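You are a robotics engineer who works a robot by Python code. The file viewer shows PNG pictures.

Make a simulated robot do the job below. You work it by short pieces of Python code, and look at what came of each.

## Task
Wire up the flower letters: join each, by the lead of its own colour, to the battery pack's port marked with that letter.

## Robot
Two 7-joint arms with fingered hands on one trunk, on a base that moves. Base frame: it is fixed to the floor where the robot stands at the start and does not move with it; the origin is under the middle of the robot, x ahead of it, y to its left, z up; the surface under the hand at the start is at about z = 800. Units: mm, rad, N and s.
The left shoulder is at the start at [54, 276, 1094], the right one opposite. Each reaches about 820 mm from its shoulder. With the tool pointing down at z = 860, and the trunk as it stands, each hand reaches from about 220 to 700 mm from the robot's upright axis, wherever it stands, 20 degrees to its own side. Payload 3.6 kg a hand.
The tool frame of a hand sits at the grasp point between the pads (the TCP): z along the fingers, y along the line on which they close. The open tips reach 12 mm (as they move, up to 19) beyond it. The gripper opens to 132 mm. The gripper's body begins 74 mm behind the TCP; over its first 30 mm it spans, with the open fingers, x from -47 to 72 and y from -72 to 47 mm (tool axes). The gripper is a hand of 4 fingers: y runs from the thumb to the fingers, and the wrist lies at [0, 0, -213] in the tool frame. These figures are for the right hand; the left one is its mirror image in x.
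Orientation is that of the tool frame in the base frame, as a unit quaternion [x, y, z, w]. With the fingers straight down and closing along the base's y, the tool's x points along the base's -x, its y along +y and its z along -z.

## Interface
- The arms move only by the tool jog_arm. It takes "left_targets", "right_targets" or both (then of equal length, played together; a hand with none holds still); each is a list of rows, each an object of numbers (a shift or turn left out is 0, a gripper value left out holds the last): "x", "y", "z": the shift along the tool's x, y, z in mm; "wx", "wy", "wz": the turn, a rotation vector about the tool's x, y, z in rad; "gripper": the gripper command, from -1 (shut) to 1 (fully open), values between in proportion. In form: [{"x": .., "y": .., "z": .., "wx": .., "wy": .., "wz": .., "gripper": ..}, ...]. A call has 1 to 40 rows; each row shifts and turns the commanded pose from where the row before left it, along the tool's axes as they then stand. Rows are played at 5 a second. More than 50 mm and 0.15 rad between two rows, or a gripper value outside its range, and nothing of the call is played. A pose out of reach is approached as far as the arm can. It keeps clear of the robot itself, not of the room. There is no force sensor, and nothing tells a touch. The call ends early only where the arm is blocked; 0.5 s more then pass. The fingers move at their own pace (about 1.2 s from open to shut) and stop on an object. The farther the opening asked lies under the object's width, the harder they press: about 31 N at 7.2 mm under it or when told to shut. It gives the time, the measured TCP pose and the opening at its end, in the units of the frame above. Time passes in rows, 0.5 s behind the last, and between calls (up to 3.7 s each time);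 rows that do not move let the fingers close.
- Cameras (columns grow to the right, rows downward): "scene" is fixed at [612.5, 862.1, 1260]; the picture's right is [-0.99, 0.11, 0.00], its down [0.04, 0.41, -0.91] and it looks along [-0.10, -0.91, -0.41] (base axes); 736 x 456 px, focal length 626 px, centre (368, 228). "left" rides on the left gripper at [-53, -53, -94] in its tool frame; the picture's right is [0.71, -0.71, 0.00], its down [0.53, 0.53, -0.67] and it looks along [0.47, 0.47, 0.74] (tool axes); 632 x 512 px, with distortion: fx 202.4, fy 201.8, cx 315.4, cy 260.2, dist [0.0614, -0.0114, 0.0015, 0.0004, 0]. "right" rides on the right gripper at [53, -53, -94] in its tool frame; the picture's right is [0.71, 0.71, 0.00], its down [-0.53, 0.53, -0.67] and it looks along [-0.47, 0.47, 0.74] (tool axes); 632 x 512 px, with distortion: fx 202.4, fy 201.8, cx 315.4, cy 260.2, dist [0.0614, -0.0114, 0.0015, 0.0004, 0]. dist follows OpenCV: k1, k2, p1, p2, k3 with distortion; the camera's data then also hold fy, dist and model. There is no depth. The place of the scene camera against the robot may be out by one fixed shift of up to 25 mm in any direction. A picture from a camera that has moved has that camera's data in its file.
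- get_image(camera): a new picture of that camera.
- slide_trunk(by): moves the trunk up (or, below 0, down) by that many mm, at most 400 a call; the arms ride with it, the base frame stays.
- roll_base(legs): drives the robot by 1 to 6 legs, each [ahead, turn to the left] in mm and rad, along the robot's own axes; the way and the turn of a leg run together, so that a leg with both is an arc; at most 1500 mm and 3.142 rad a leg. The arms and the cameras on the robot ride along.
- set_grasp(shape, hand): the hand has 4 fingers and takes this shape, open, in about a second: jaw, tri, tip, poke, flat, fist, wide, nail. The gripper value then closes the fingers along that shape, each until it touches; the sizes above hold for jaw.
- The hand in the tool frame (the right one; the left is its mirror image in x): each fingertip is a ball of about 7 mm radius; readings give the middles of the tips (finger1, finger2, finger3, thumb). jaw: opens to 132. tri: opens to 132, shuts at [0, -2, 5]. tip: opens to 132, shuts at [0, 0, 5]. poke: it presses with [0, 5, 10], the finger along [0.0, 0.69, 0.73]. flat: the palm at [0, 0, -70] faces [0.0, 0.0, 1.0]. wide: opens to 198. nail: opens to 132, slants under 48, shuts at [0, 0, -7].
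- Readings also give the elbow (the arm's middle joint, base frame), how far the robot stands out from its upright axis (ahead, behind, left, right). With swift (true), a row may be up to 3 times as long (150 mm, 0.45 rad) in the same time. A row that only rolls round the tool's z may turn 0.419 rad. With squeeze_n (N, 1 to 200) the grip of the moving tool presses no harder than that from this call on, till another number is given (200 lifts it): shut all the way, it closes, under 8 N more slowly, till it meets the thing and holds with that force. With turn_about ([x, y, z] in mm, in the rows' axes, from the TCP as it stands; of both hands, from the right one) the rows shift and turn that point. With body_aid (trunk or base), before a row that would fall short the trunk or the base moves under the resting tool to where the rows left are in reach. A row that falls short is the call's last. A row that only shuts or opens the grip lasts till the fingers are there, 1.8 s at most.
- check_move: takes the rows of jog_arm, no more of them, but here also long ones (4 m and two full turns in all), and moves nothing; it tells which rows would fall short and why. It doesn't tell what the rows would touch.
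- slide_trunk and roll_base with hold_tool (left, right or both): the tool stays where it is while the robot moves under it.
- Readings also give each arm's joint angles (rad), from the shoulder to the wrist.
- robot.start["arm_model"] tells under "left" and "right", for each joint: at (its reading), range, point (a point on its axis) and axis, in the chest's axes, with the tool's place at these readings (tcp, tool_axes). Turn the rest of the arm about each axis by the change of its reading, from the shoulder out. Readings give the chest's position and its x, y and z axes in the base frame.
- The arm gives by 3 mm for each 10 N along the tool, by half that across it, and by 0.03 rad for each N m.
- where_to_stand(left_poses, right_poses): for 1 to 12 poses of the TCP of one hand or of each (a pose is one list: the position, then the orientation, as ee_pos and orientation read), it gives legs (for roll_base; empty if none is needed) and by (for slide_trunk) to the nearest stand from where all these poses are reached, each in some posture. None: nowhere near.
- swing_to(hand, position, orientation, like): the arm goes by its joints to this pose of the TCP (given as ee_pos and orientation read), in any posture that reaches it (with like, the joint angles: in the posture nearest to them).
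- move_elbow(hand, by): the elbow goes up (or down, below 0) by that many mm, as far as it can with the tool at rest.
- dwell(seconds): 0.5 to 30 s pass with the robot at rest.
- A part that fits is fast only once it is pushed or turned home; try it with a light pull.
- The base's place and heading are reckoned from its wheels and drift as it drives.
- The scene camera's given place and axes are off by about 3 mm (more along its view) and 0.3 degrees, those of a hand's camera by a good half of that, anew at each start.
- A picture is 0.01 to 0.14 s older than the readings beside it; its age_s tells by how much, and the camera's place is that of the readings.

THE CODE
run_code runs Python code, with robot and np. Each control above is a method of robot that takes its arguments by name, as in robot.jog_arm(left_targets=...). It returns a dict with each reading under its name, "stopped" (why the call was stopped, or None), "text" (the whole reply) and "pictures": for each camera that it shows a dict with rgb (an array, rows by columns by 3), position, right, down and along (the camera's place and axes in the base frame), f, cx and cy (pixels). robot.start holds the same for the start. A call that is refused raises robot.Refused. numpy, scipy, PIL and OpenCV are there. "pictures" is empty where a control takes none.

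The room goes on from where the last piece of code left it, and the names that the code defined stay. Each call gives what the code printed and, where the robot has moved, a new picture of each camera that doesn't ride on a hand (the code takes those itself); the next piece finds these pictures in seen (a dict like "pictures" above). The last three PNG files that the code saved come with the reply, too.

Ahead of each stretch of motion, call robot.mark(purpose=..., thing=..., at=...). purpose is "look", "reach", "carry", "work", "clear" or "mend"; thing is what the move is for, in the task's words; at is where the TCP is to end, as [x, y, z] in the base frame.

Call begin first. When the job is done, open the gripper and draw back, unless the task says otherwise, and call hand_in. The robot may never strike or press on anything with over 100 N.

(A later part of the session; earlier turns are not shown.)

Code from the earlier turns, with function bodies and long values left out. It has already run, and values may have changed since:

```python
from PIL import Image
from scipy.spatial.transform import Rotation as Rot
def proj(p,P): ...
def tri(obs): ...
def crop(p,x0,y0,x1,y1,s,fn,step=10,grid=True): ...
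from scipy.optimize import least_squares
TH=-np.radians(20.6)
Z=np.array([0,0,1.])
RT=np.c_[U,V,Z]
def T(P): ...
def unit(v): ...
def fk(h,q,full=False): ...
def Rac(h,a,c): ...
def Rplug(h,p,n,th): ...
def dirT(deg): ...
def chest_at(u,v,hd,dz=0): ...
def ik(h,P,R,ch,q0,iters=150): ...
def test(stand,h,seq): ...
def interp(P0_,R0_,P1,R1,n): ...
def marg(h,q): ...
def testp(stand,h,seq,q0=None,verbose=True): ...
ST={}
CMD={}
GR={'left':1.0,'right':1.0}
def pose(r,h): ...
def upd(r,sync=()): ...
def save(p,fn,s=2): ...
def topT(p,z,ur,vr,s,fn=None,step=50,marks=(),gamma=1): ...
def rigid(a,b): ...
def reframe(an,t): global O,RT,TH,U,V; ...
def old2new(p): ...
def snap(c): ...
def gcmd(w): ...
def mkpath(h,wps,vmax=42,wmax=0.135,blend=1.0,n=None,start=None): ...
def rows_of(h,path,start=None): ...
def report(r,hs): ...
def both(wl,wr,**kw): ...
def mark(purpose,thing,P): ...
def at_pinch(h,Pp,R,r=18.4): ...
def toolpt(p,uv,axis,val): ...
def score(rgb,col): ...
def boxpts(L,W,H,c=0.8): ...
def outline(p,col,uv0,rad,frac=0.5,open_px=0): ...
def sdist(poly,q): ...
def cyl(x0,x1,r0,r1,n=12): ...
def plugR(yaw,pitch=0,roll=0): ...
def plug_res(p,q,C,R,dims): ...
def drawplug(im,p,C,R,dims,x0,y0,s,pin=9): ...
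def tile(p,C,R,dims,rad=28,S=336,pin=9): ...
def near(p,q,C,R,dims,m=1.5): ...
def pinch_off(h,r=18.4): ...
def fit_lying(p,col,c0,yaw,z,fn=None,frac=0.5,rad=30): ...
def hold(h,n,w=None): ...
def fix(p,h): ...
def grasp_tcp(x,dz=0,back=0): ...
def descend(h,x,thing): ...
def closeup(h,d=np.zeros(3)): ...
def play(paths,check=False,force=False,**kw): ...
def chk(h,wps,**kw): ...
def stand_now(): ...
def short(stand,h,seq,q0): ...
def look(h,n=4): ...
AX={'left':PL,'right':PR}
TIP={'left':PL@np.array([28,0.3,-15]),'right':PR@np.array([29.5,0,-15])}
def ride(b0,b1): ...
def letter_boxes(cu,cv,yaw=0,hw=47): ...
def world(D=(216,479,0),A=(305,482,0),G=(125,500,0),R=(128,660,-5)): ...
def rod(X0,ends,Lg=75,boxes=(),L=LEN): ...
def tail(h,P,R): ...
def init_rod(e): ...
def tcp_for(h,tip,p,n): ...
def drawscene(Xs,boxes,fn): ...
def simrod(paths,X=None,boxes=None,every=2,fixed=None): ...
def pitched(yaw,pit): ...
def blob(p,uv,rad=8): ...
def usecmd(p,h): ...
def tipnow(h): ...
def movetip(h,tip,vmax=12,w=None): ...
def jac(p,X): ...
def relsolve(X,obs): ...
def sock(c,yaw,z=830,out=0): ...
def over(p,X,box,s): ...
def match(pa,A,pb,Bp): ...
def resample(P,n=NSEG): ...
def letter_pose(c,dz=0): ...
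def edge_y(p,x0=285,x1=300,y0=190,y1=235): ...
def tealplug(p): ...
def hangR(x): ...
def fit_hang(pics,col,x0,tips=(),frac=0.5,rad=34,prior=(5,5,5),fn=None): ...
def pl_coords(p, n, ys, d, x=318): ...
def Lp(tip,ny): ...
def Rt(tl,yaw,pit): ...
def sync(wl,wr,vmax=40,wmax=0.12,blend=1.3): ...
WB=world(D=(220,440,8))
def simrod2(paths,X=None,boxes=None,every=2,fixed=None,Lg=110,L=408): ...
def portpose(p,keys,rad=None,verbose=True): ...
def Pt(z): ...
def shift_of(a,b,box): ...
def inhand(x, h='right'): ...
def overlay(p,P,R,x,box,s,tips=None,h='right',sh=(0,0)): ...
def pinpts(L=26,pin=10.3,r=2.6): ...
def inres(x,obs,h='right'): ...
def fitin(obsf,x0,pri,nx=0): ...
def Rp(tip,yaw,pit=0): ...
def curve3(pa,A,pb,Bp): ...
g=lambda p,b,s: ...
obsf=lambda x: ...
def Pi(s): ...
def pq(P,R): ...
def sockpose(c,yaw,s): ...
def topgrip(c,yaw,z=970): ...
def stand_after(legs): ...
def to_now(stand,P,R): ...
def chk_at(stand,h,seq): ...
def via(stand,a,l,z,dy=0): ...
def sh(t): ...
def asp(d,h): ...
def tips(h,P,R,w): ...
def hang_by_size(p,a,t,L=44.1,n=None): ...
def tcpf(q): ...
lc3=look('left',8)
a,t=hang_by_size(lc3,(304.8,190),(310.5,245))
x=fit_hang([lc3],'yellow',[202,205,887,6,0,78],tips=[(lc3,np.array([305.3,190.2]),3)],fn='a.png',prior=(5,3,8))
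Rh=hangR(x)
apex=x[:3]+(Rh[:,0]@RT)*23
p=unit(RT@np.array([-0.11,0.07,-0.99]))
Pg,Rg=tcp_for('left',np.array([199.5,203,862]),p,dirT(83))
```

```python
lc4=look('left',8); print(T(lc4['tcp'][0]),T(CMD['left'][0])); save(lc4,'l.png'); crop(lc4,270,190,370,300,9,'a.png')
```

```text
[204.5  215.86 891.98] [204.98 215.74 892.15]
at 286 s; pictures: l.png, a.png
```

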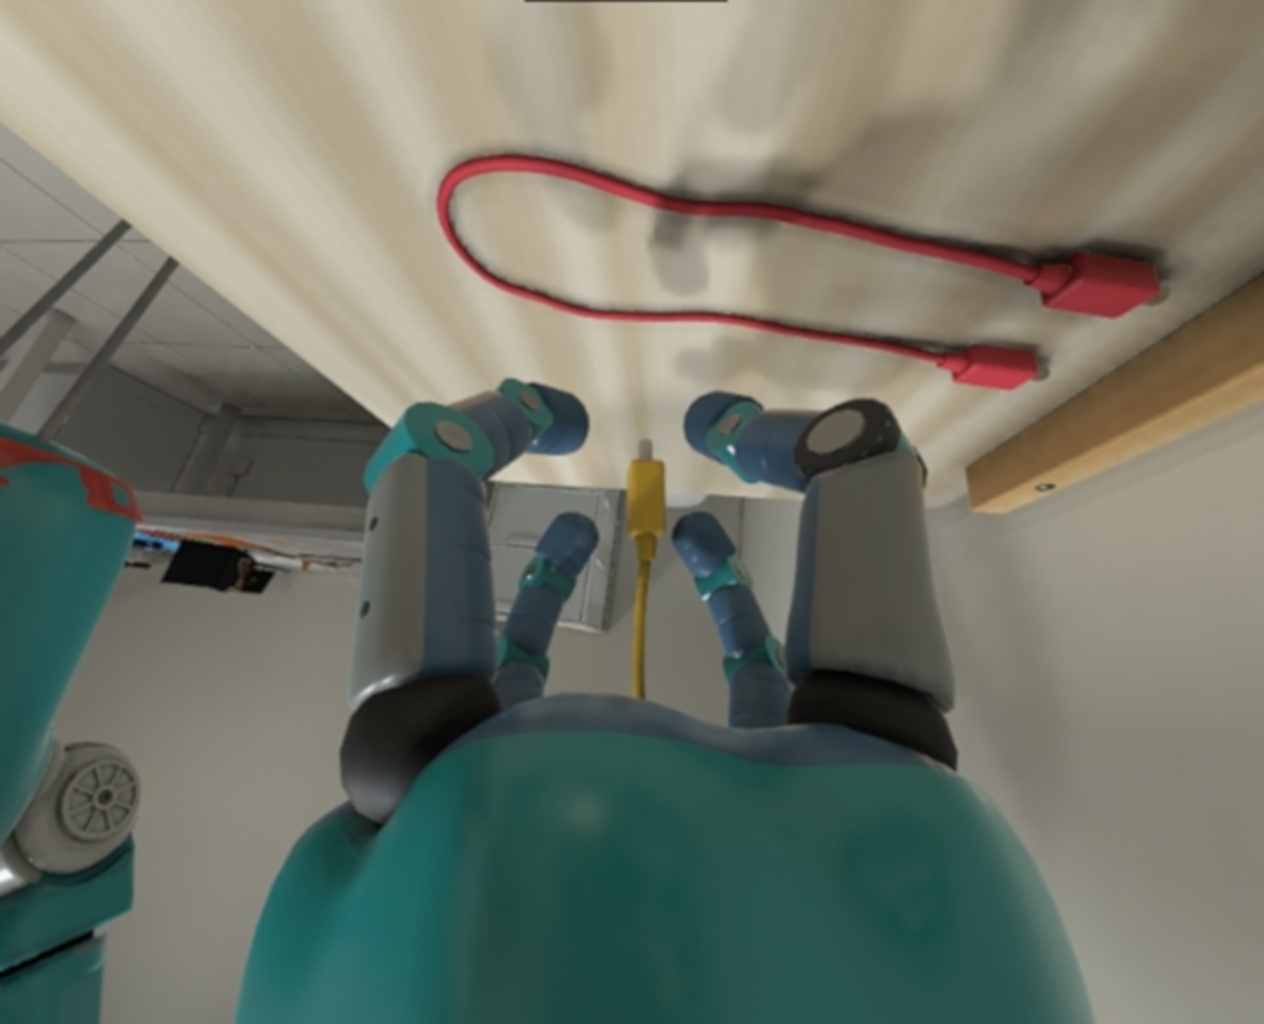

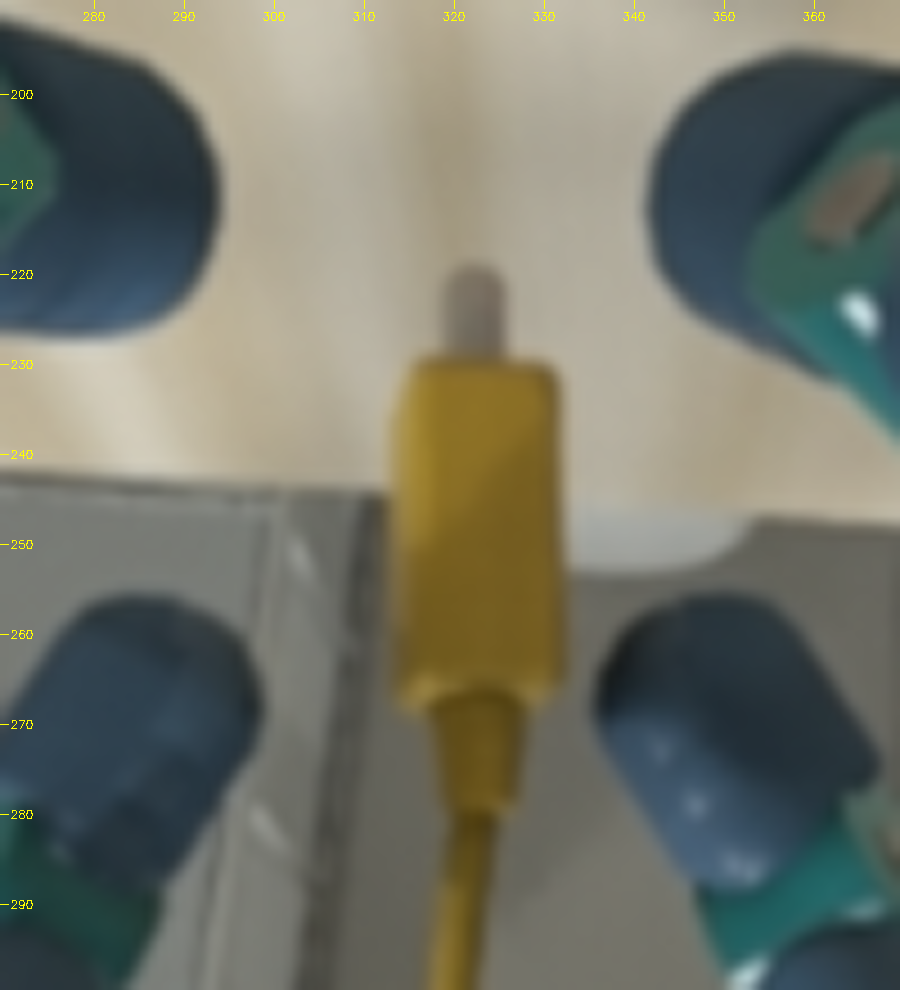

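```python
for a,b in (((305.3,190.2),(322.2,219)),((311,245),(323,279.5))):
    X,e=tri([(lc3,a),(lc4,b)]); print(T(X),e)
print(hang_by_size(lc4,(322.2,219),(323,279.5)))
x=fit_hang([lc3,lc4],'yellow',[204,200,885,7,4,79],tips=[(lc3,np.array([305.3,190.2]),3),(lc4,np.array([322.2,219]),3)],fn='a.png',prior=(5,5,8),rad=38)
Rh=hangR(x); apex=x[:3]+(Rh[:,0]@RT)*23; print(apex, Rh[:,0]@RT, Rh[:,2]@RT)
P,R=CMD['left']; print(tipnow('left'),(R@AX['left'][:,0])@RT, proj(usecmd(lc4,'left'),[P+R@(TIP['left']-AX['left'][:,0]*s) for s in (0,44.1)]))
```

```text
[200.47 195.76 859.34] [array([0.9, 1.6]), array([-1. , -1.6])]
[205.54 192.27 904.46] [array([1.2, 1.2]), array([-1.2, -1.5])]
(array([202.13, 200.85, 863.61]), array([207.45, 200.85, 907.39]))
x [202.6 185.8 880.    6.5  10.3  77.2] rms 0.75 [176, 210]
[200.06 189.94 857.47] [-0.11  0.18 -0.98] [0.23 0.96 0.15]
[199.5 203.  862. ] [-0.11  0.07 -0.99] [[317.83 215.09]
 [317.84 276.63]]
at 286 s; pictures: a.png
```

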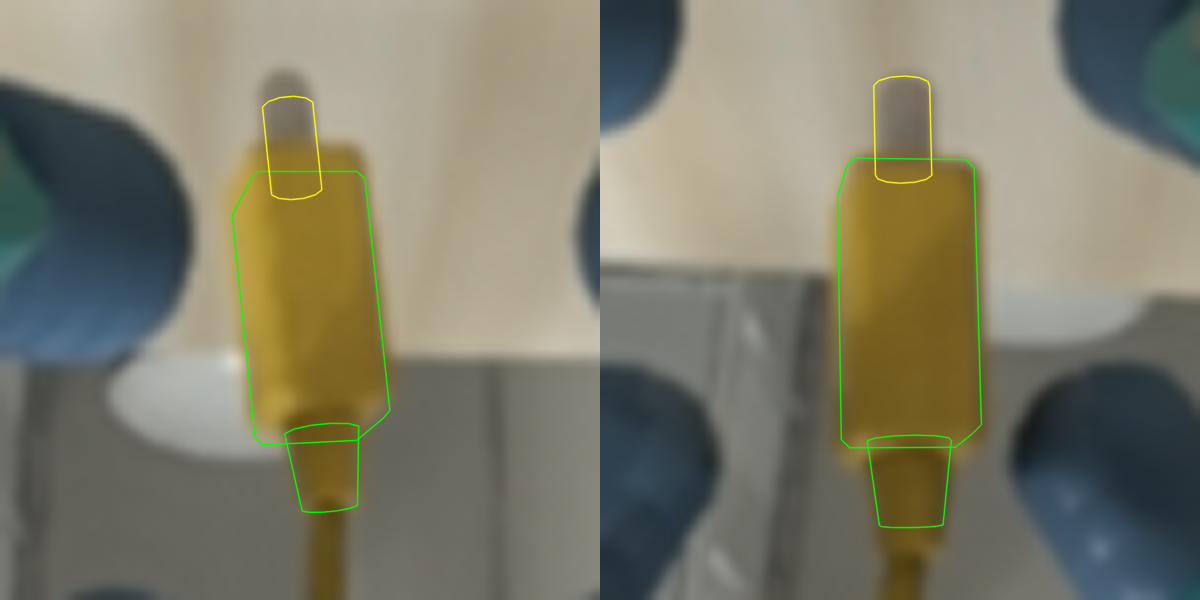

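```python
pu=usecmd(lc4,'left'); P,R=CMD['left']; A=R@AX['left']
def rs(d): return (proj(pu,[P+R@TIP['left']+A@d-A[:,0]*s for s in (0,44.1)])-np.array([[322.2,219],[323,279.5]])-np.array([[-0.2,1.1],[-0.2,1.6]])).ravel()
d=least_squares(rs,np.zeros(3)).x; print(d,rs(d))
d[2]-=1.0
Pg=P+A@d
mark('reach','free plug of the yellow lead',Pg)
r=play({'left':mkpath('left',[(Pg,R,34,3)],blend=0.6)})
```

```text
[-2.45 -3.17 -2.82] [ 0.21 -0.   -0.19  0.  ]
left tcp [206.78 212.81 896.2 ] err [-1.11  1.41  2.21] rot [-4. -1. -2.] gap 33.3 q [ 1.52  0.6  -1.26  1.46 -1.25  1.14  1.89] el [ 127.  580. 1085.]
at 288 s; pictures: scene
```

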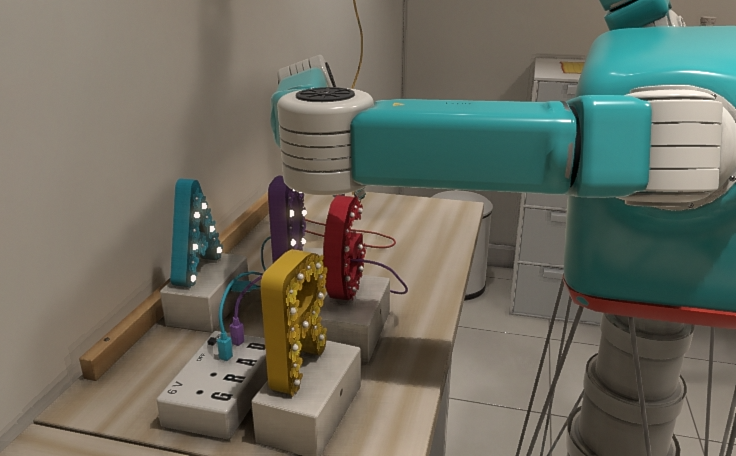

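```python
lc5=look('left',8); print(T(lc5['tcp'][0]),T(CMD['left'][0])); crop(lc5,270,190,370,300,9,'a.png')
```

```text
[206.15 212.28 895.53] [207.88 211.4  893.99]
at 288 s; pictures: a.png
```

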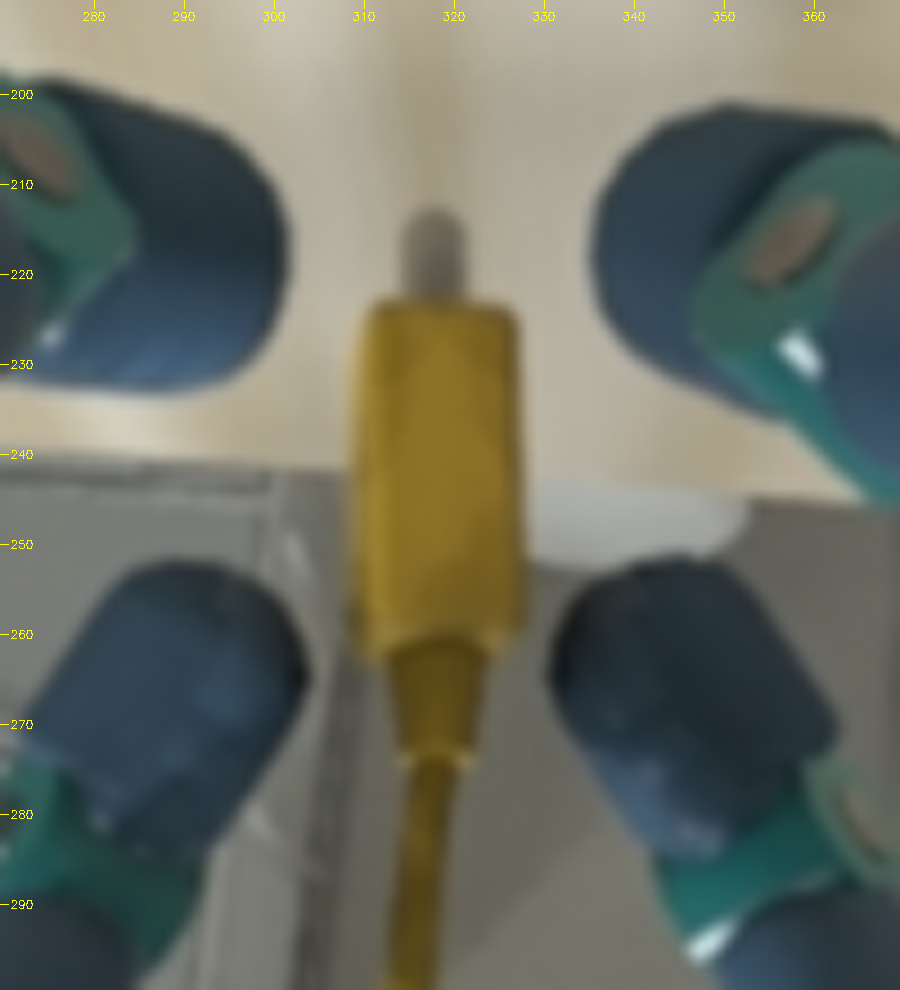

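```python
P,R=CMD['left']; A=R@AX['left']
Pg=P+A[:,0]*1.3-A[:,2]*0.3
mark('reach','free plug of the yellow lead',Pg)
r=play({'left':[(Pg,R,30),(Pg,R,26),(Pg,R,24),(Pg,R,20),(Pg,R,15),(Pg,R,10),(Pg,R,6),(Pg,R,6)]})
print(r['left_fingertips'])
```

```text
left tcp [206.3  212.94 893.1 ] err [-1.41  1.75  0.41] rot [-4. -1. -2.] gap 18.5 q [ 1.52  0.6  -1.26  1.46 -1.26  1.13  1.89] el [ 128.  582. 1083.]
[[15.4, -0.5, -15.2], [0.6, 15.3, 3.4], [12.7, -0.3, 1.8], [-0.2, -0.6, -3.6]]
at 301 s; pictures: scene
```

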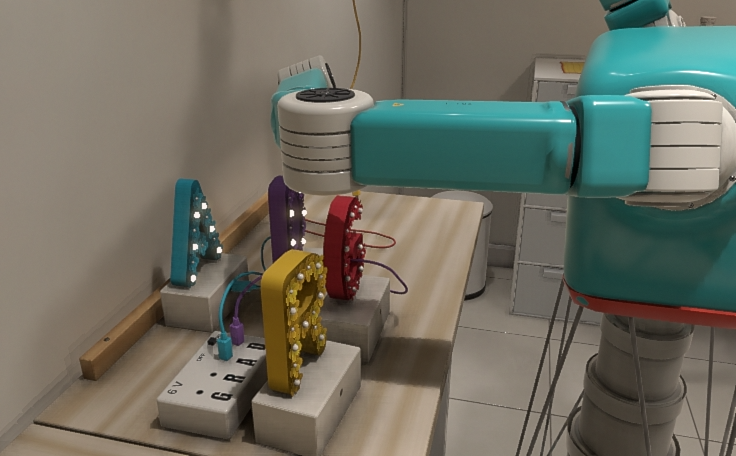

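```python
lc6=look('left',8); print(T(lc6['tcp'][0]),T(CMD['left'][0])); save(lc6,'l.png'); crop(lc6,270,190,370,300,9,'a.png')
```

```text
[206.2  212.51 893.49] [207.7  211.19 892.69]
at 303 s; pictures: l.png, a.png
```

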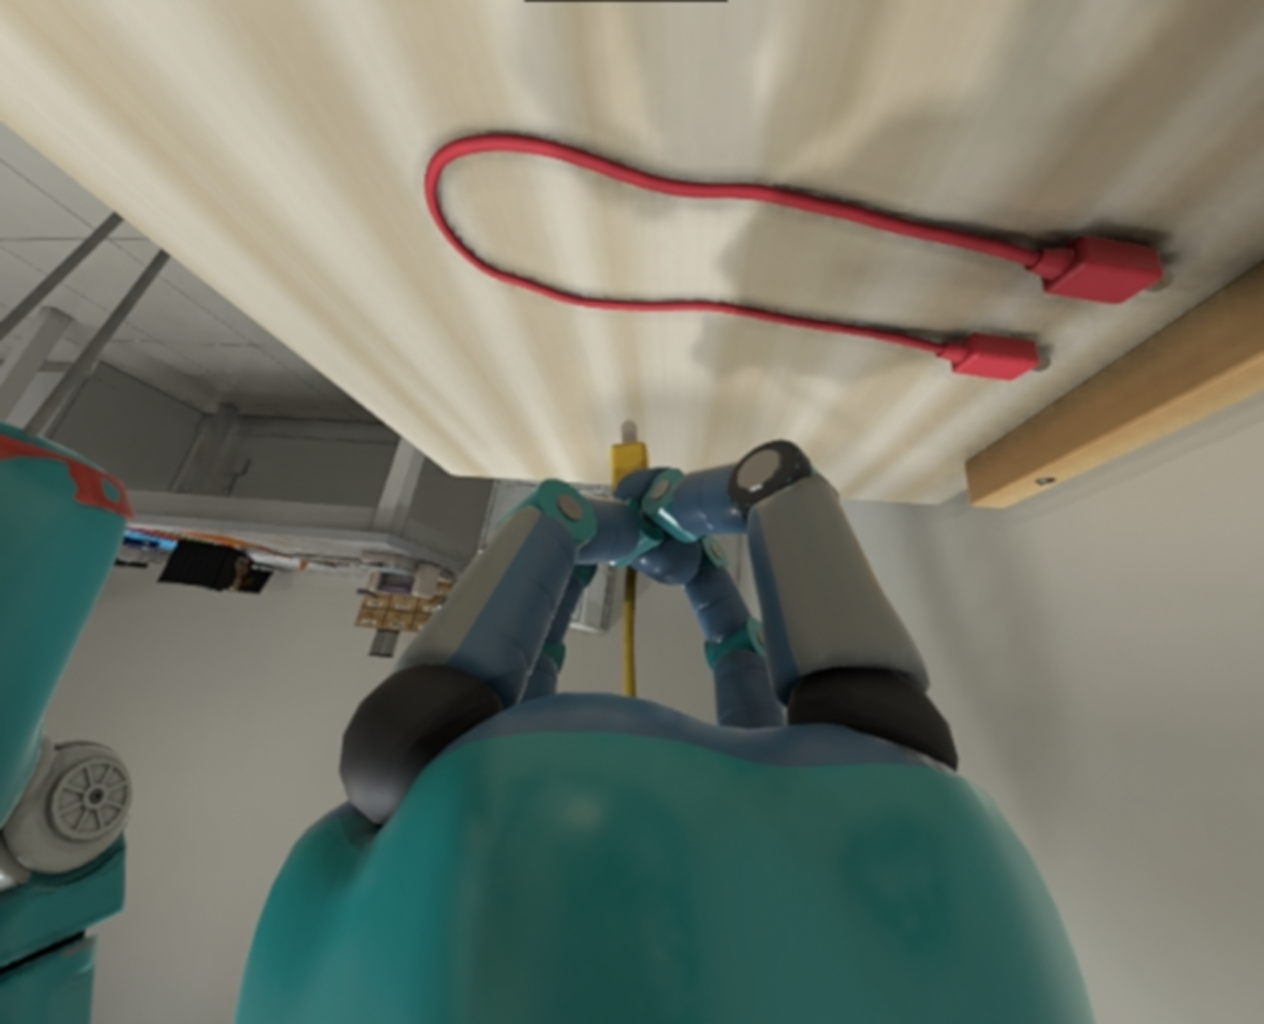

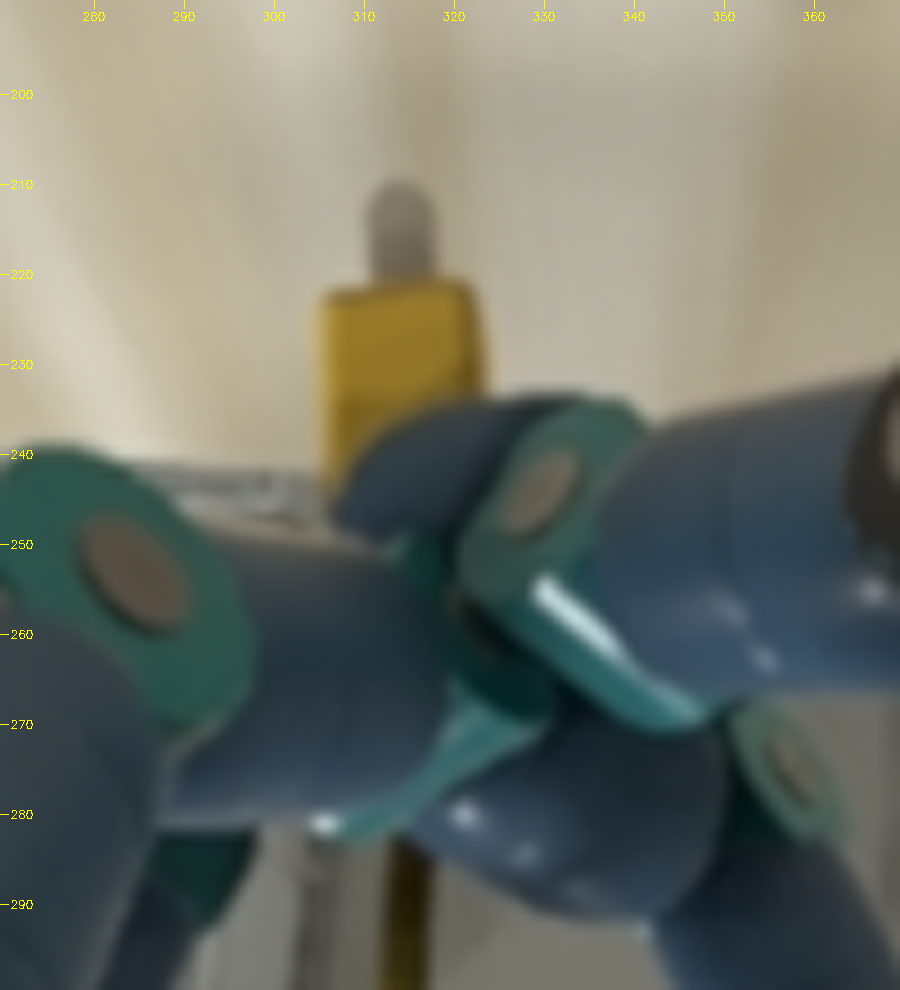

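```python
print(WB if 'WB' in globals() else None)
print(stand_now(),stand_after([[-60,-0.85],[-190,0],[40,1.05]]))
```

```text
[(220, 440, np.float64(0.13962634015954636), 34, 59, 700, 852), (np.float64(231.88321682489885), np.float64(441.6700772115208), np.float64(0.13962634015954636), 16, 47, 800, 985), (305, 482, np.float64(0.0), 34, 59, 700, 852), (np.float64(317.0), np.float64(482.0), np.float64(0.0), 16, 35, 800, 985), (125, 500, np.float64(0.0), 34, 59, 700, 852), (np.float64(137.0), np.float64(500.0), np.float64(0.0), 16, 47, 800, 985), (128, 660, np.float64(-0.08726646259971647), 34, 59, 700, 852), (np.float64(139.95433637710096), np.float64(658.9541310870281), np.float64(-0.08726646259971647), 16, 47, 800, 985), (228, 660, 0, 38, 62, 700, 840)]
(np.float64(-266.79928749381423), np.float64(284.3113925927306), np.float64(-6.546668517584811)) [-390.5  454.1    4.9]
at 303 s; pictures: none, as the robot has not moved
```

```python
WB=world(D=(220,440,8),A=(336,485,0))
NEW=(-368,497,4)
Lc=Lp([70,585,1025],84); Rcar=Rp([70,340,1075],-25,-10)
Ln=to_now(NEW,*Lc); Rn=to_now(NEW,*Rcar)
print(T(Ln[0]),T(Rn[0]))
pp=sync([(CMD['left'][0]+Z*60,CMD['left'][1]),Ln],[(CMD['right'][0]*0.7+Rn[0]*0.3+Z*55,interp(*CMD['right'],*Rn,10)[2][1]),Rn])
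play(pp,check=True)
Xs=simrod2(pp,boxes=WB); drawscene(Xs,WB,'a.png'); print(Xs[-1][::3].round())
```

```text
[ 184.47  304.95 1054.6 ] [ 109.31   68.2  1084.65]
11 rows: every row is in reach
left fingertips at the last pose, as now bent (base frame): [[528.0, -34.0, 1074.0], [505.0, -28.0, 1059.0], [522.0, -38.0, 1058.0], [522.0, -25.0, 1058.0]]
right fingertips at the last pose, as now bent (base frame): [[363.0, -230.0, 1090.0], [358.0, -226.0, 1074.0], [374.0, -216.0, 1074.0], [375.0, -222.0, 1090.0]]
dist [396. 369. 325. 283. 247. 219. 203. 202. 215. 229. 230.]
[[ 180.  291. 1068.]
 [ 166.  290. 1111.]
 [ 125.  285. 1131.]
 [  80.  272. 1124.]
 [  46.  249. 1103.]
 [  26.  214. 1079.]
 [  27.  170. 1062.]
 [  45.  128. 1057.]
 [  76.   93. 1062.]]
at 305 s; pictures: scene, a.png
```

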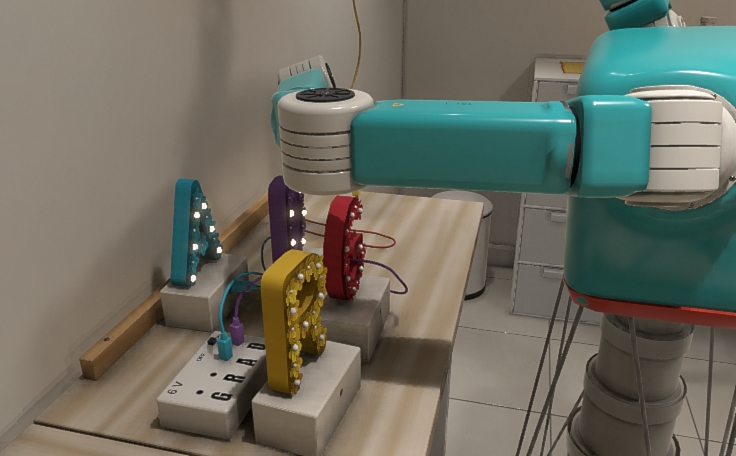

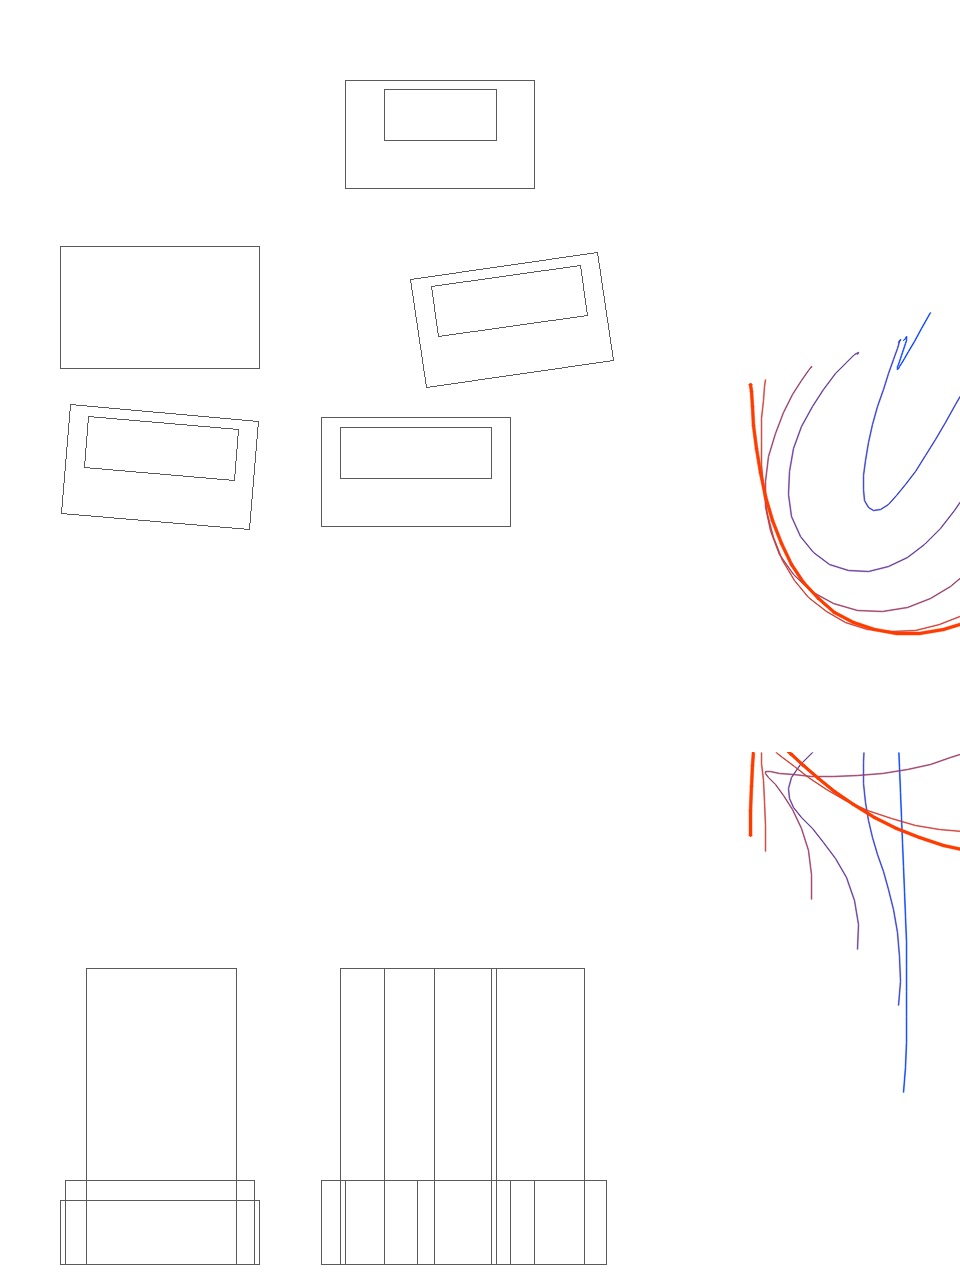

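```python
pp=sync([(CMD['left'][0]+Z*60,CMD['left'][1]),Ln],[(CMD['right'][0]*0.7+Rn[0]*0.3+Z*55,interp(*CMD['right'],*Rn,10)[2][1]),Rn],vmax=32,wmax=0.1)
mark('carry','yellow lead',Ln[0])
r=play(pp); print(r['left_fingertips'],r['right_fingertips'],r['stands out'])
```

```text
left tcp [ 185.15  304.14 1056.7 ] err [ 0.68 -0.8   2.1 ] rot [ 2. -3.  1.] gap 18.5 q [ 1.64  0.93 -1.03  1.66 -1.03  1.37  1.75] el [  99.  669. 1155.]
right tcp [ 110.99   68.38 1084.1 ] err [ 1.69  0.18 -0.55] rot [-3.  2.  6.] gap 6.1 q [ 2.53  0.73 -1.87  2.4   1.39 -1.72 -1.42] el [ -65.  -43. 1351.]
[[15.4, -0.5, -15.2], [0.6, 15.3, 3.4], [12.7, -0.3, 1.8], [-0.2, -0.6, -3.6]] [[10.7, 0.1, 5.1], [0.2, 13.8, 7.2], [-13.9, 0.0, 5.0], [0.4, -10.1, 5.0]] [520.0, 260.0, 492.0, 379.0]
at 308 s; pictures: scene
```

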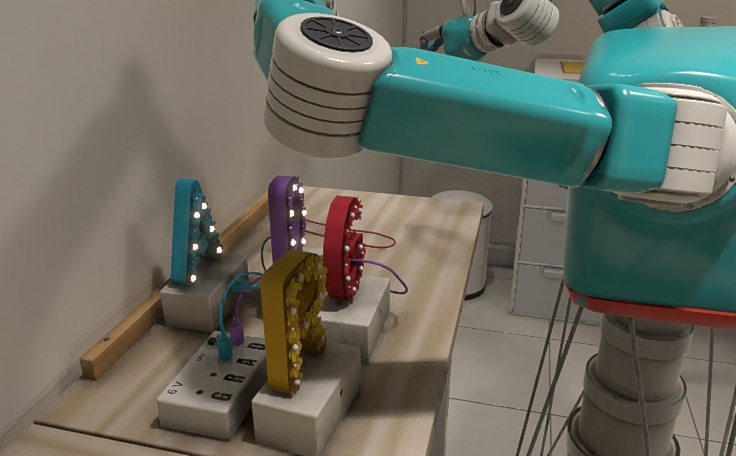

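```python
lc=look('left',6); rc=look('right',6); save(lc,'l.png'); save(rc,'r.png'); crop(lc,270,190,370,300,9,'a.png')
```

```text
at 311 s; pictures: l.png, r.png, a.png
```

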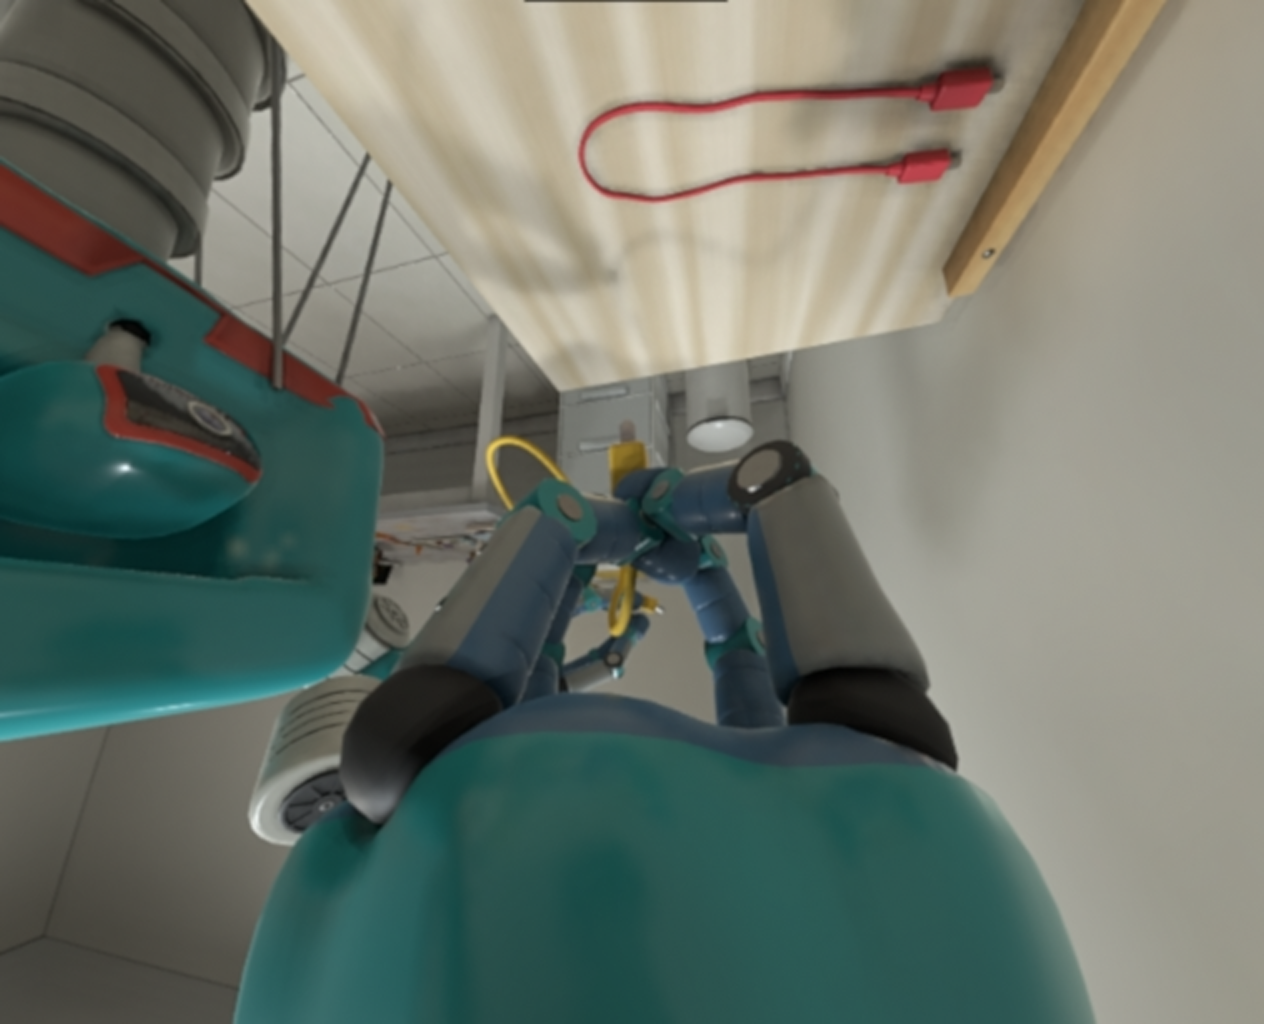

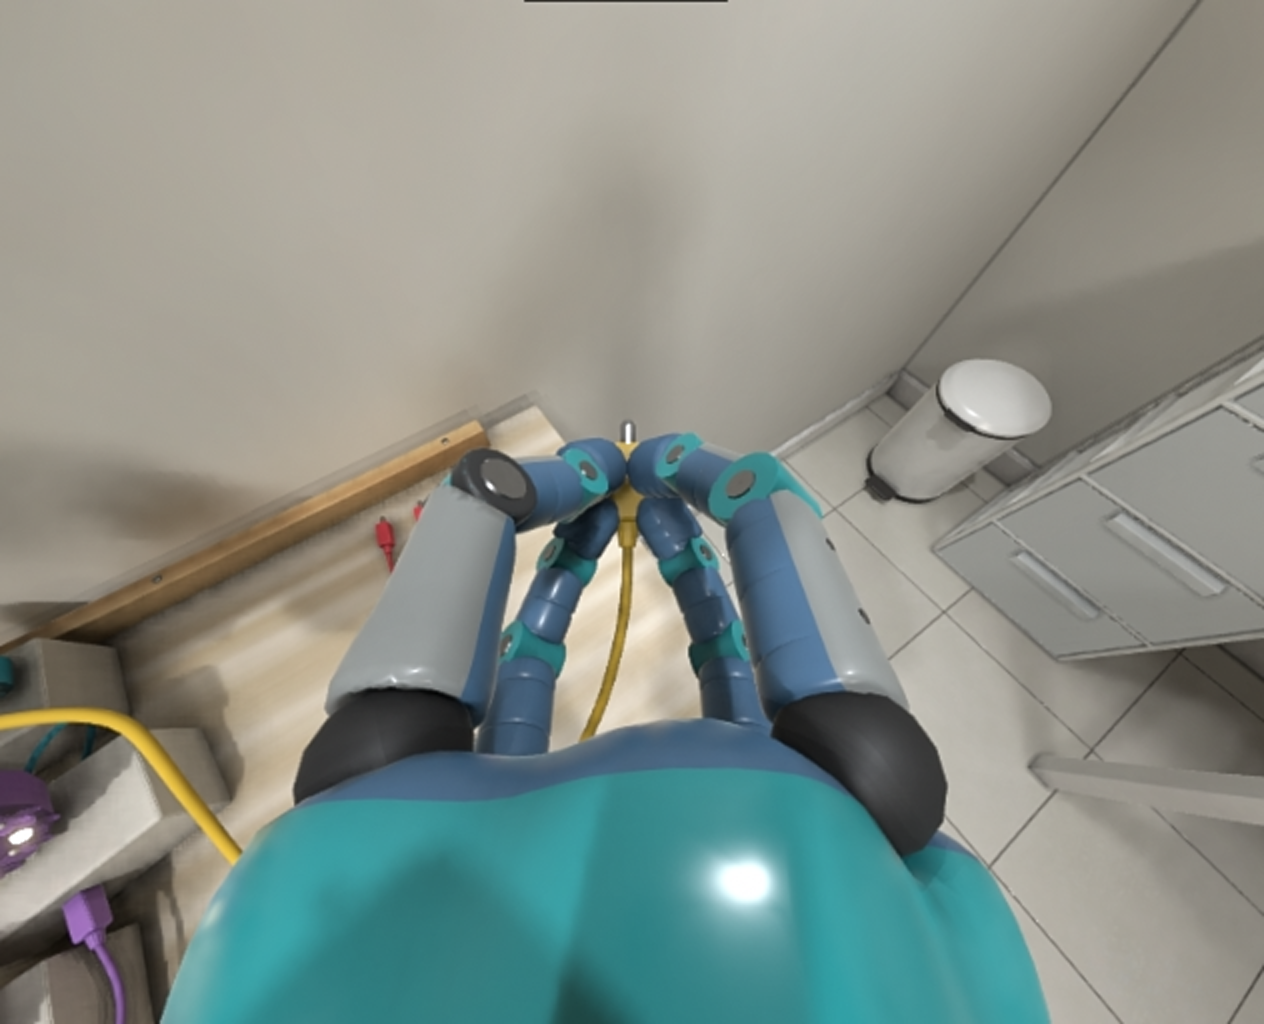

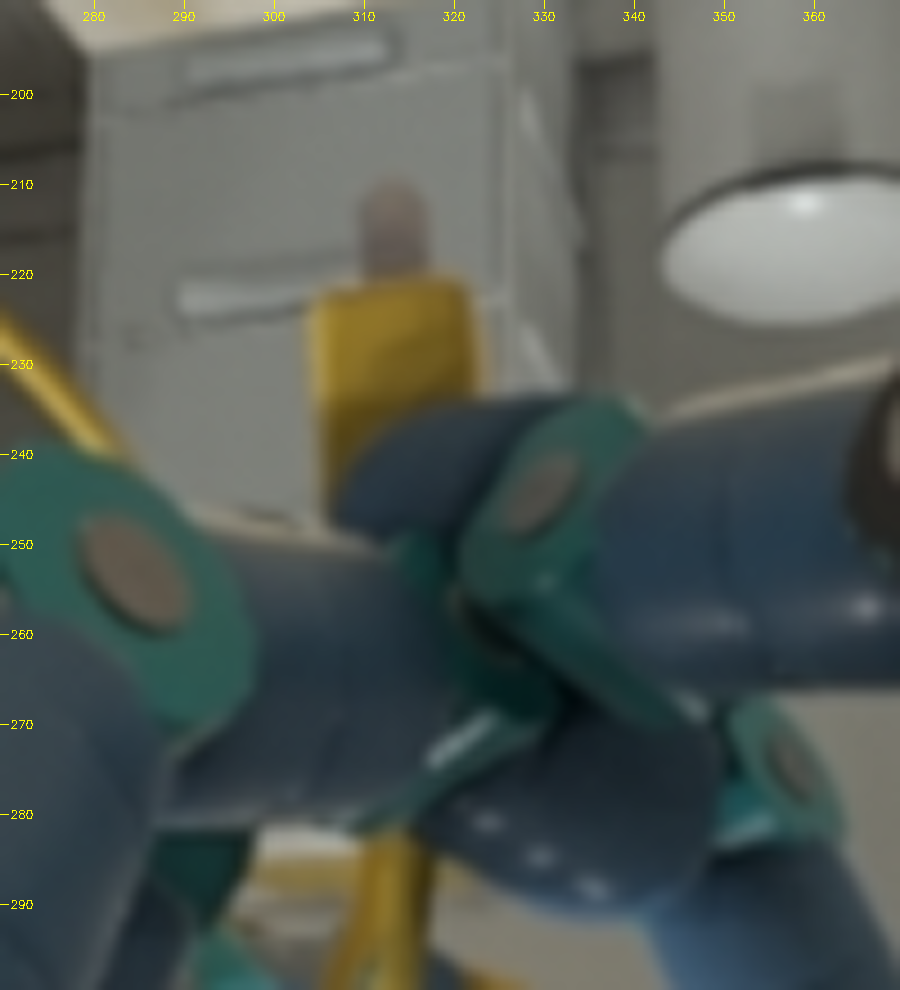

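```python
def sa(legs):
    x,y,h=ST['r']['robot x, y, heading']
    for a,t in legs:
        if abs(t)<1e-6: x+=a*np.cos(h); y+=a*np.sin(h)
        else: x+=a/t*(np.sin(h+t)-np.sin(h)); y-=a/t*(np.cos(h+t)-np.cos(h)); h+=t
    q=T([x,y,0]); return np.array([q[0],q[1],np.degrees(h-TH)])
mk=lambda x:[[-30,x[0]],[x[1],0],[20,x[2]]]
s=least_squares(lambda x:sa(mk(x))-np.array(NEW),[-1,-220,1.2]); legs=mk(s.x); print(legs,sa(legs))
R_=(128,660); G_=(125,500)
for NEWs in [(-368,497,4),(-368,520,4),(-368,540,4),(-350,540,0),(-380,540,8)]:
    print(NEWs)
    print(' L portR',chk_at(NEWs,'left',[Lp([233,671,1020],84),Lp([233,671,822],84)]))
    print(' L portG',chk_at(NEWs,'left',[Lp([233,701,1020],95),Lp([233,701,822],95)]))
    for yw in (-5,3,10):
        print(' R sockR',yw,chk_at(NEWs,'right',[Rp([40,520,980],-5),sockpose(R_,yw,-25),sockpose(R_,yw,15)]))
    print(' R sockG',chk_at(NEWs,'right',[Rp([60,450,980],-5),sockpose(G_,0,-15),sockpose(G_,0,15)]))
    print(' L topR',chk_at(NEWs,'left',[topgrip(R_,-5,1040),topgrip(R_,-5),topgrip(R_,10)]),' topG',chk_at(NEWs,'left',[topgrip(G_,0,1040),topgrip(G_,0)]))
```

```text
[[-30, np.float64(-1.0268396065402832)], [np.float64(-225.97257355639013), 0], [20, np.float64(1.2109136972885677)]] [-368.  497.    4.]
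(-368, 497, 4)
 L portR ok
 L portG ok
 R sockR -5 [5] row 4, 5 (row 4: the arm would meet the robot's body; short by 101.0 mm and 0.0 rad; the last pose is in reach with the trunk
 R sockR 3 [5] row 3, 4 (row 3: the arm would meet the robot's body; short by 62.0 mm and 0.035 rad; another posture of the arm reaches the 
 R sockR 10 [5] row 3 (row 3: the arm would meet the robot's body; short by 55.0 mm and 0.087 rad; another posture of the arm reaches the las
 R sockG ok
 L topR ok  topG ok
(-368, 520, 4)
 L portR ok
 L portG ok
 R sockR -5 [5] row 3, 4, 5 (row 3: the arm would meet the robot's body; short by 53.0 mm and 0.0 rad; the last pose is in reach with the tru
 R sockR 3 [5] row 3, 4 (row 3: the arm would meet the robot's body; short by 43.0 mm and 0.035 rad; another posture of the arm reaches the 
 R sockR 10 [5] row 3 (row 3: the arm would meet the robot's body; short by 12.0 mm and 0.017 rad; another posture of the arm reaches the las
 R sockG ok
 L topR ok  topG ok
(-368, 540, 4)
 L portR ok
 L portG ok
 R sockR -5 [5] row 3, 4 (row 3: the arm would meet the robot's body; short by 22.0 mm and 0.0 rad; another posture of the arm reaches the la
 R sockR 3 [5] row 4 (row 4: the arm would meet the robot's body; short by 97.0 mm and 0.07 rad; another posture of the arm reaches the last
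 R sockR 10 ok
 R sockG ok
 L topR ok  topG [3] row 2 (row 2: the arm would meet the robot's body; short by 6.0 mm and 0.017 rad; another posture of the arm reaches the last
(-350, 540, 0)
 L portR ok
 L portG ok
 R sockR -5 [5] row 3, 4, 5 (row 3: the arm would meet the robot's body; short by 56.0 mm and 0.0 rad; the last pose is in reach with the tru
 R sockR 3 [5] row 3, 4 (row 3: the arm would meet the robot's body; short by 47.0 mm and 0.035 rad; another posture of the arm reaches the 
 R sockR 10 [5] row 3 (row 3: the arm would meet the robot's body; short by 37.0 mm and 0.052 rad; another posture of the arm reaches the las
 R sockG ok
 L topR ok  topG ok
(-380, 540, 8)
 L portR [4] row 2, 3, 4 (row 2: the arm is stretched; short by 26.0 mm and 0.017 rad; the last pose is in reach with the trunk moved by -
 L portG ok
 R sockR -5 [5] row 4 (row 4: the arm would meet the robot's body; short by 69.0 mm and 0.0 rad; another posture of the arm reaches the last 
 R sockR 3 ok
 R sockR 10 ok
 R sockG ok
 L topR ok  topG [3] row 2, 3 (row 2: the arm would meet the robot's body; short by 30.0 mm and 0.087 rad; no clear posture reaches the last pose
at 316 s; pictures: scene
```

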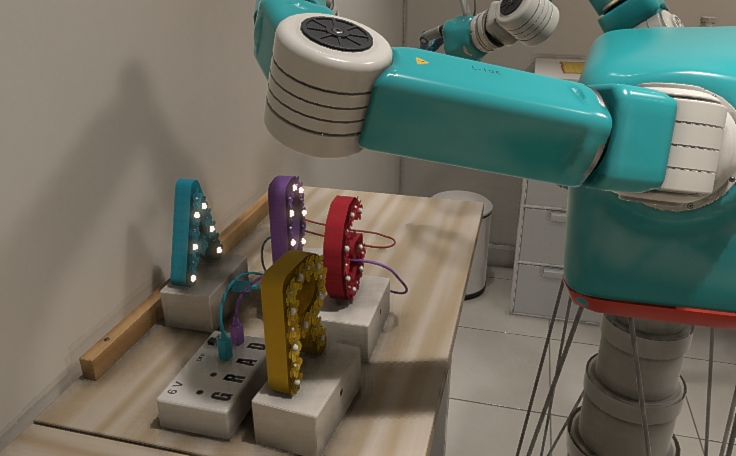

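```python
def chk2(stand,seqL,seqR,full=False):
    rows={'left':[],'right':[]}; cur={h:CMD[h] for h in rows}; idx=[]
    for k,(a,b) in enumerate(zip(seqL,seqR)):
        tg={'left':to_now(stand,*a),'right':to_now(stand,*b)}
        m=max(1,max(int(np.ceil(max(np.linalg.norm(tg[h][0]-cur[h][0])/110,Rot.from_matrix(tg[h][1]@cur[h][1].T).magnitude()/0.35))) for h in rows))
        for h in rows: rows[h]+=[(p,q,(GR[h]+1)*66) for p,q in interp(*cur[h],*tg[h],m)]; cur[h]=tg[h]
        idx+=[k]*m
    t=robot.check_move(**{h+'_targets':rows_of(h,rows[h])[:40] for h in rows})['text']
    if 'every row' in t.split('\n')[0]: return 'ok'
    if full: return str(idx)+t
    import re
    o=[]
    for m in re.finditer(r'(left|right) hand would fall short: row ([\d, ]+) \(row \d+: ([^;]*); short by ([\d.]+)',t):
        o.append(f"{m[1][0].upper()}{sorted(set(idx[int(i)-1] for i in m[2].split(',')))}{m[3].split()[-1]}{float(m[4]):.0f}")
    return ' '.join(o) or t[:200]
def seqR_(yw=-5):
    W=Rp([45,500,960],-15)
    L=[Lp([233,671,1020],84),Lp([233,671,822],84),Lp([233,680,1020],84),topgrip(R_,-5,1040),topgrip(R_,yw),topgrip(R_,yw),topgrip(R_,yw)]
    Rr=[Rp([60,480,1050],-15),W,W,W,Rp([60,560,880],yw),sockpose(R_,yw,-20),sockpose(R_,yw,15)]
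    return L,Rr
def seqG_():
    W=Rp([50,500,960],-10)
    L=[Lp([233,701,1020],95),Lp([233,701,822],95),Lp([233,710,1020],95),topgrip(G_,0,1060),topgrip(G_,0),topgrip(G_,0)]
    Rr=[Rp([60,480,1050],-15),W,W,Rp([60,500,870],0),sockpose(G_,0,-20),sockpose(G_,0,15)]
    return L,Rr
print(T([612.5,862.1,1260]))
import time; t0=time.time()
for st in [(-385,640,-10),(-385,600,-10),(-385,600,0),(-385,640,0),(-400,600,-5),(-370,640,-15),(-385,560,-10),(-385,600,-5,80),(-370,560,-5,120)]:
    print(st,'| R:',chk2(st,*seqR_()),'| G:',chk2(st,*seqG_()))
print(time.time()-t0)
```

```text
[ -55.95 1165.78 1260.  ]
(-385, 640, -10) | R: R[5]body19 | G: L[3, 4]body20
(-385, 600, -10) | R: R[5]body29 | G: ok
(-385, 600, 0) | R: ok | G: L[3, 4, 5]body59
(-385, 640, 0) | R: L[0]stretched4 | G: L[3, 4, 5]body16
(-400, 600, -5) | R: R[5]body37 | G: L[3, 4, 5]body32
(-370, 640, -15) | R: R[5]body57 | G: ok
(-385, 560, -10) | R: R[5, 6]body45 | G: ok
(-385, 600, -5, 80) | R: R[5]body37 | G: ok
(-370, 560, -5, 120) | R: R[5, 6]body26 | G: ok
11.65965747833252
at 320 s; pictures: scene
```

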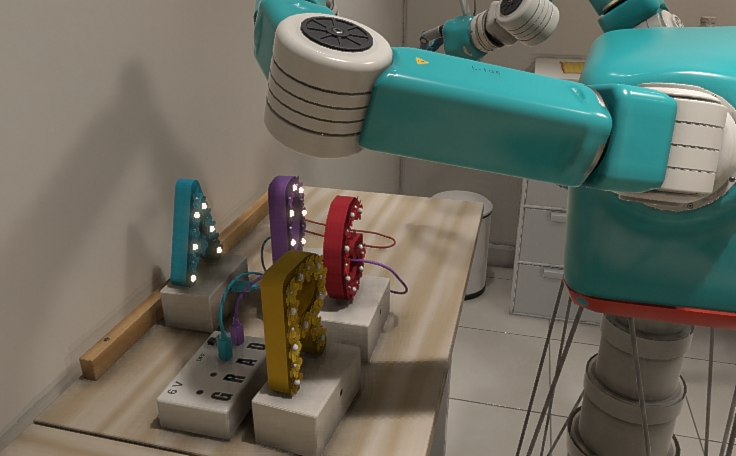

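```python
for st in [(-385,600,3),(-375,600,3),(-395,600,3),(-385,585,3),(-385,615,3),(-375,620,2),(-385,570,6),(-375,590,6)]:
    print(st,'| R:',chk2(st,*seqR_()))
print(robot.start['pictures'].keys())
for k,v in globals().copy().items():
    if isinstance(v,dict) and 'rgb' in v and 'along' in v:
        a=np.array(v['along'])@RT
        if a[1]>0.15 or a[0]<-0.2: print(k,T(v['position']).round(),a.round(2))
p=robot.start['pictures']
Image.fromarray(np.hstack([p['left']['rgb'],p['right']['rgb']])).save('a.png') if 'left' in p else None
save(p['scene'],'s.png')
```

```text
(-385, 600, 3) | R: L[0, 1, 2]stretched12
(-375, 600, 3) | R: ok
(-395, 600, 3) | R: L[0, 1, 2, 3]stretched22
(-385, 585, 3) | R: L[0, 1, 2]stretched11
(-385, 615, 3) | R: L[0, 1, 2]stretched15
(-375, 620, 2) | R: ok
(-385, 570, 6) | R: L[0, 1, 2, 3]stretched24 R[5]body8
(-375, 590, 6) | R: L[0, 1, 2]stretched15
dict_keys(['scene', 'right', 'left'])
L [ 159.  372. 1152.] [-0.61  0.27 -0.74]
L0 [ 159.  362. 1152.] [-0.61  0.28 -0.74]
q6 [ 262.  278. 1193.] [-0.24 -0.06 -0.97]
q7 [262. 736. 936.] [-0.25 -0.93 -0.26]
q8 [267. 734. 912.] [-0.25 -0.93 -0.26]
q9 [265. 735. 905.] [-0.25 -0.93 -0.26]
q10 [263. 734. 900.] [-0.25 -0.93 -0.25]
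q11 [266. 735. 899.] [-0.25 -0.93 -0.25]
q12 [265. 736. 900.] [-0.25 -0.93 -0.26]
pr [  87.  220. 1325.] [ 0.78  0.25 -0.57]
p22 [191. 246. 974.] [ 0.2   0.16 -0.97]
p23 [200. 254. 941.] [ 0.2   0.15 -0.97]
sr [  14.   53. 1186.] [ 0.27  0.61 -0.74]
pl5 [263. 767. 942.] [-0.23 -0.94 -0.26]
pl6 [263. 765. 911.] [-0.23 -0.94 -0.26]
pl7 [264. 765. 899.] [-0.23 -0.94 -0.26]
pl8 [262. 764. 898.] [-0.23 -0.94 -0.26]
pl9 [262. 764. 897.] [-0.23 -0.94 -0.26]
pl10 [263. 764. 898.] [-0.23 -0.94 -0.26]
pr13 [182. 289. 948.] [ 0.54  0.21 -0.81]
pr14 [192. 288. 942.] [ 0.54  0.22 -0.81]
pr15 [203. 287. 944.] [ 0.54  0.21 -0.81]
pr16 [202. 287. 944.] [ 0.54  0.22 -0.81]
sl [ 159.  372. 1152.] [-0.61  0.27 -0.74]
lc [ 216.  413. 1095.] [-0.27 -0.93 -0.26]
at 323 s; pictures: scene, a.png, s.png
```

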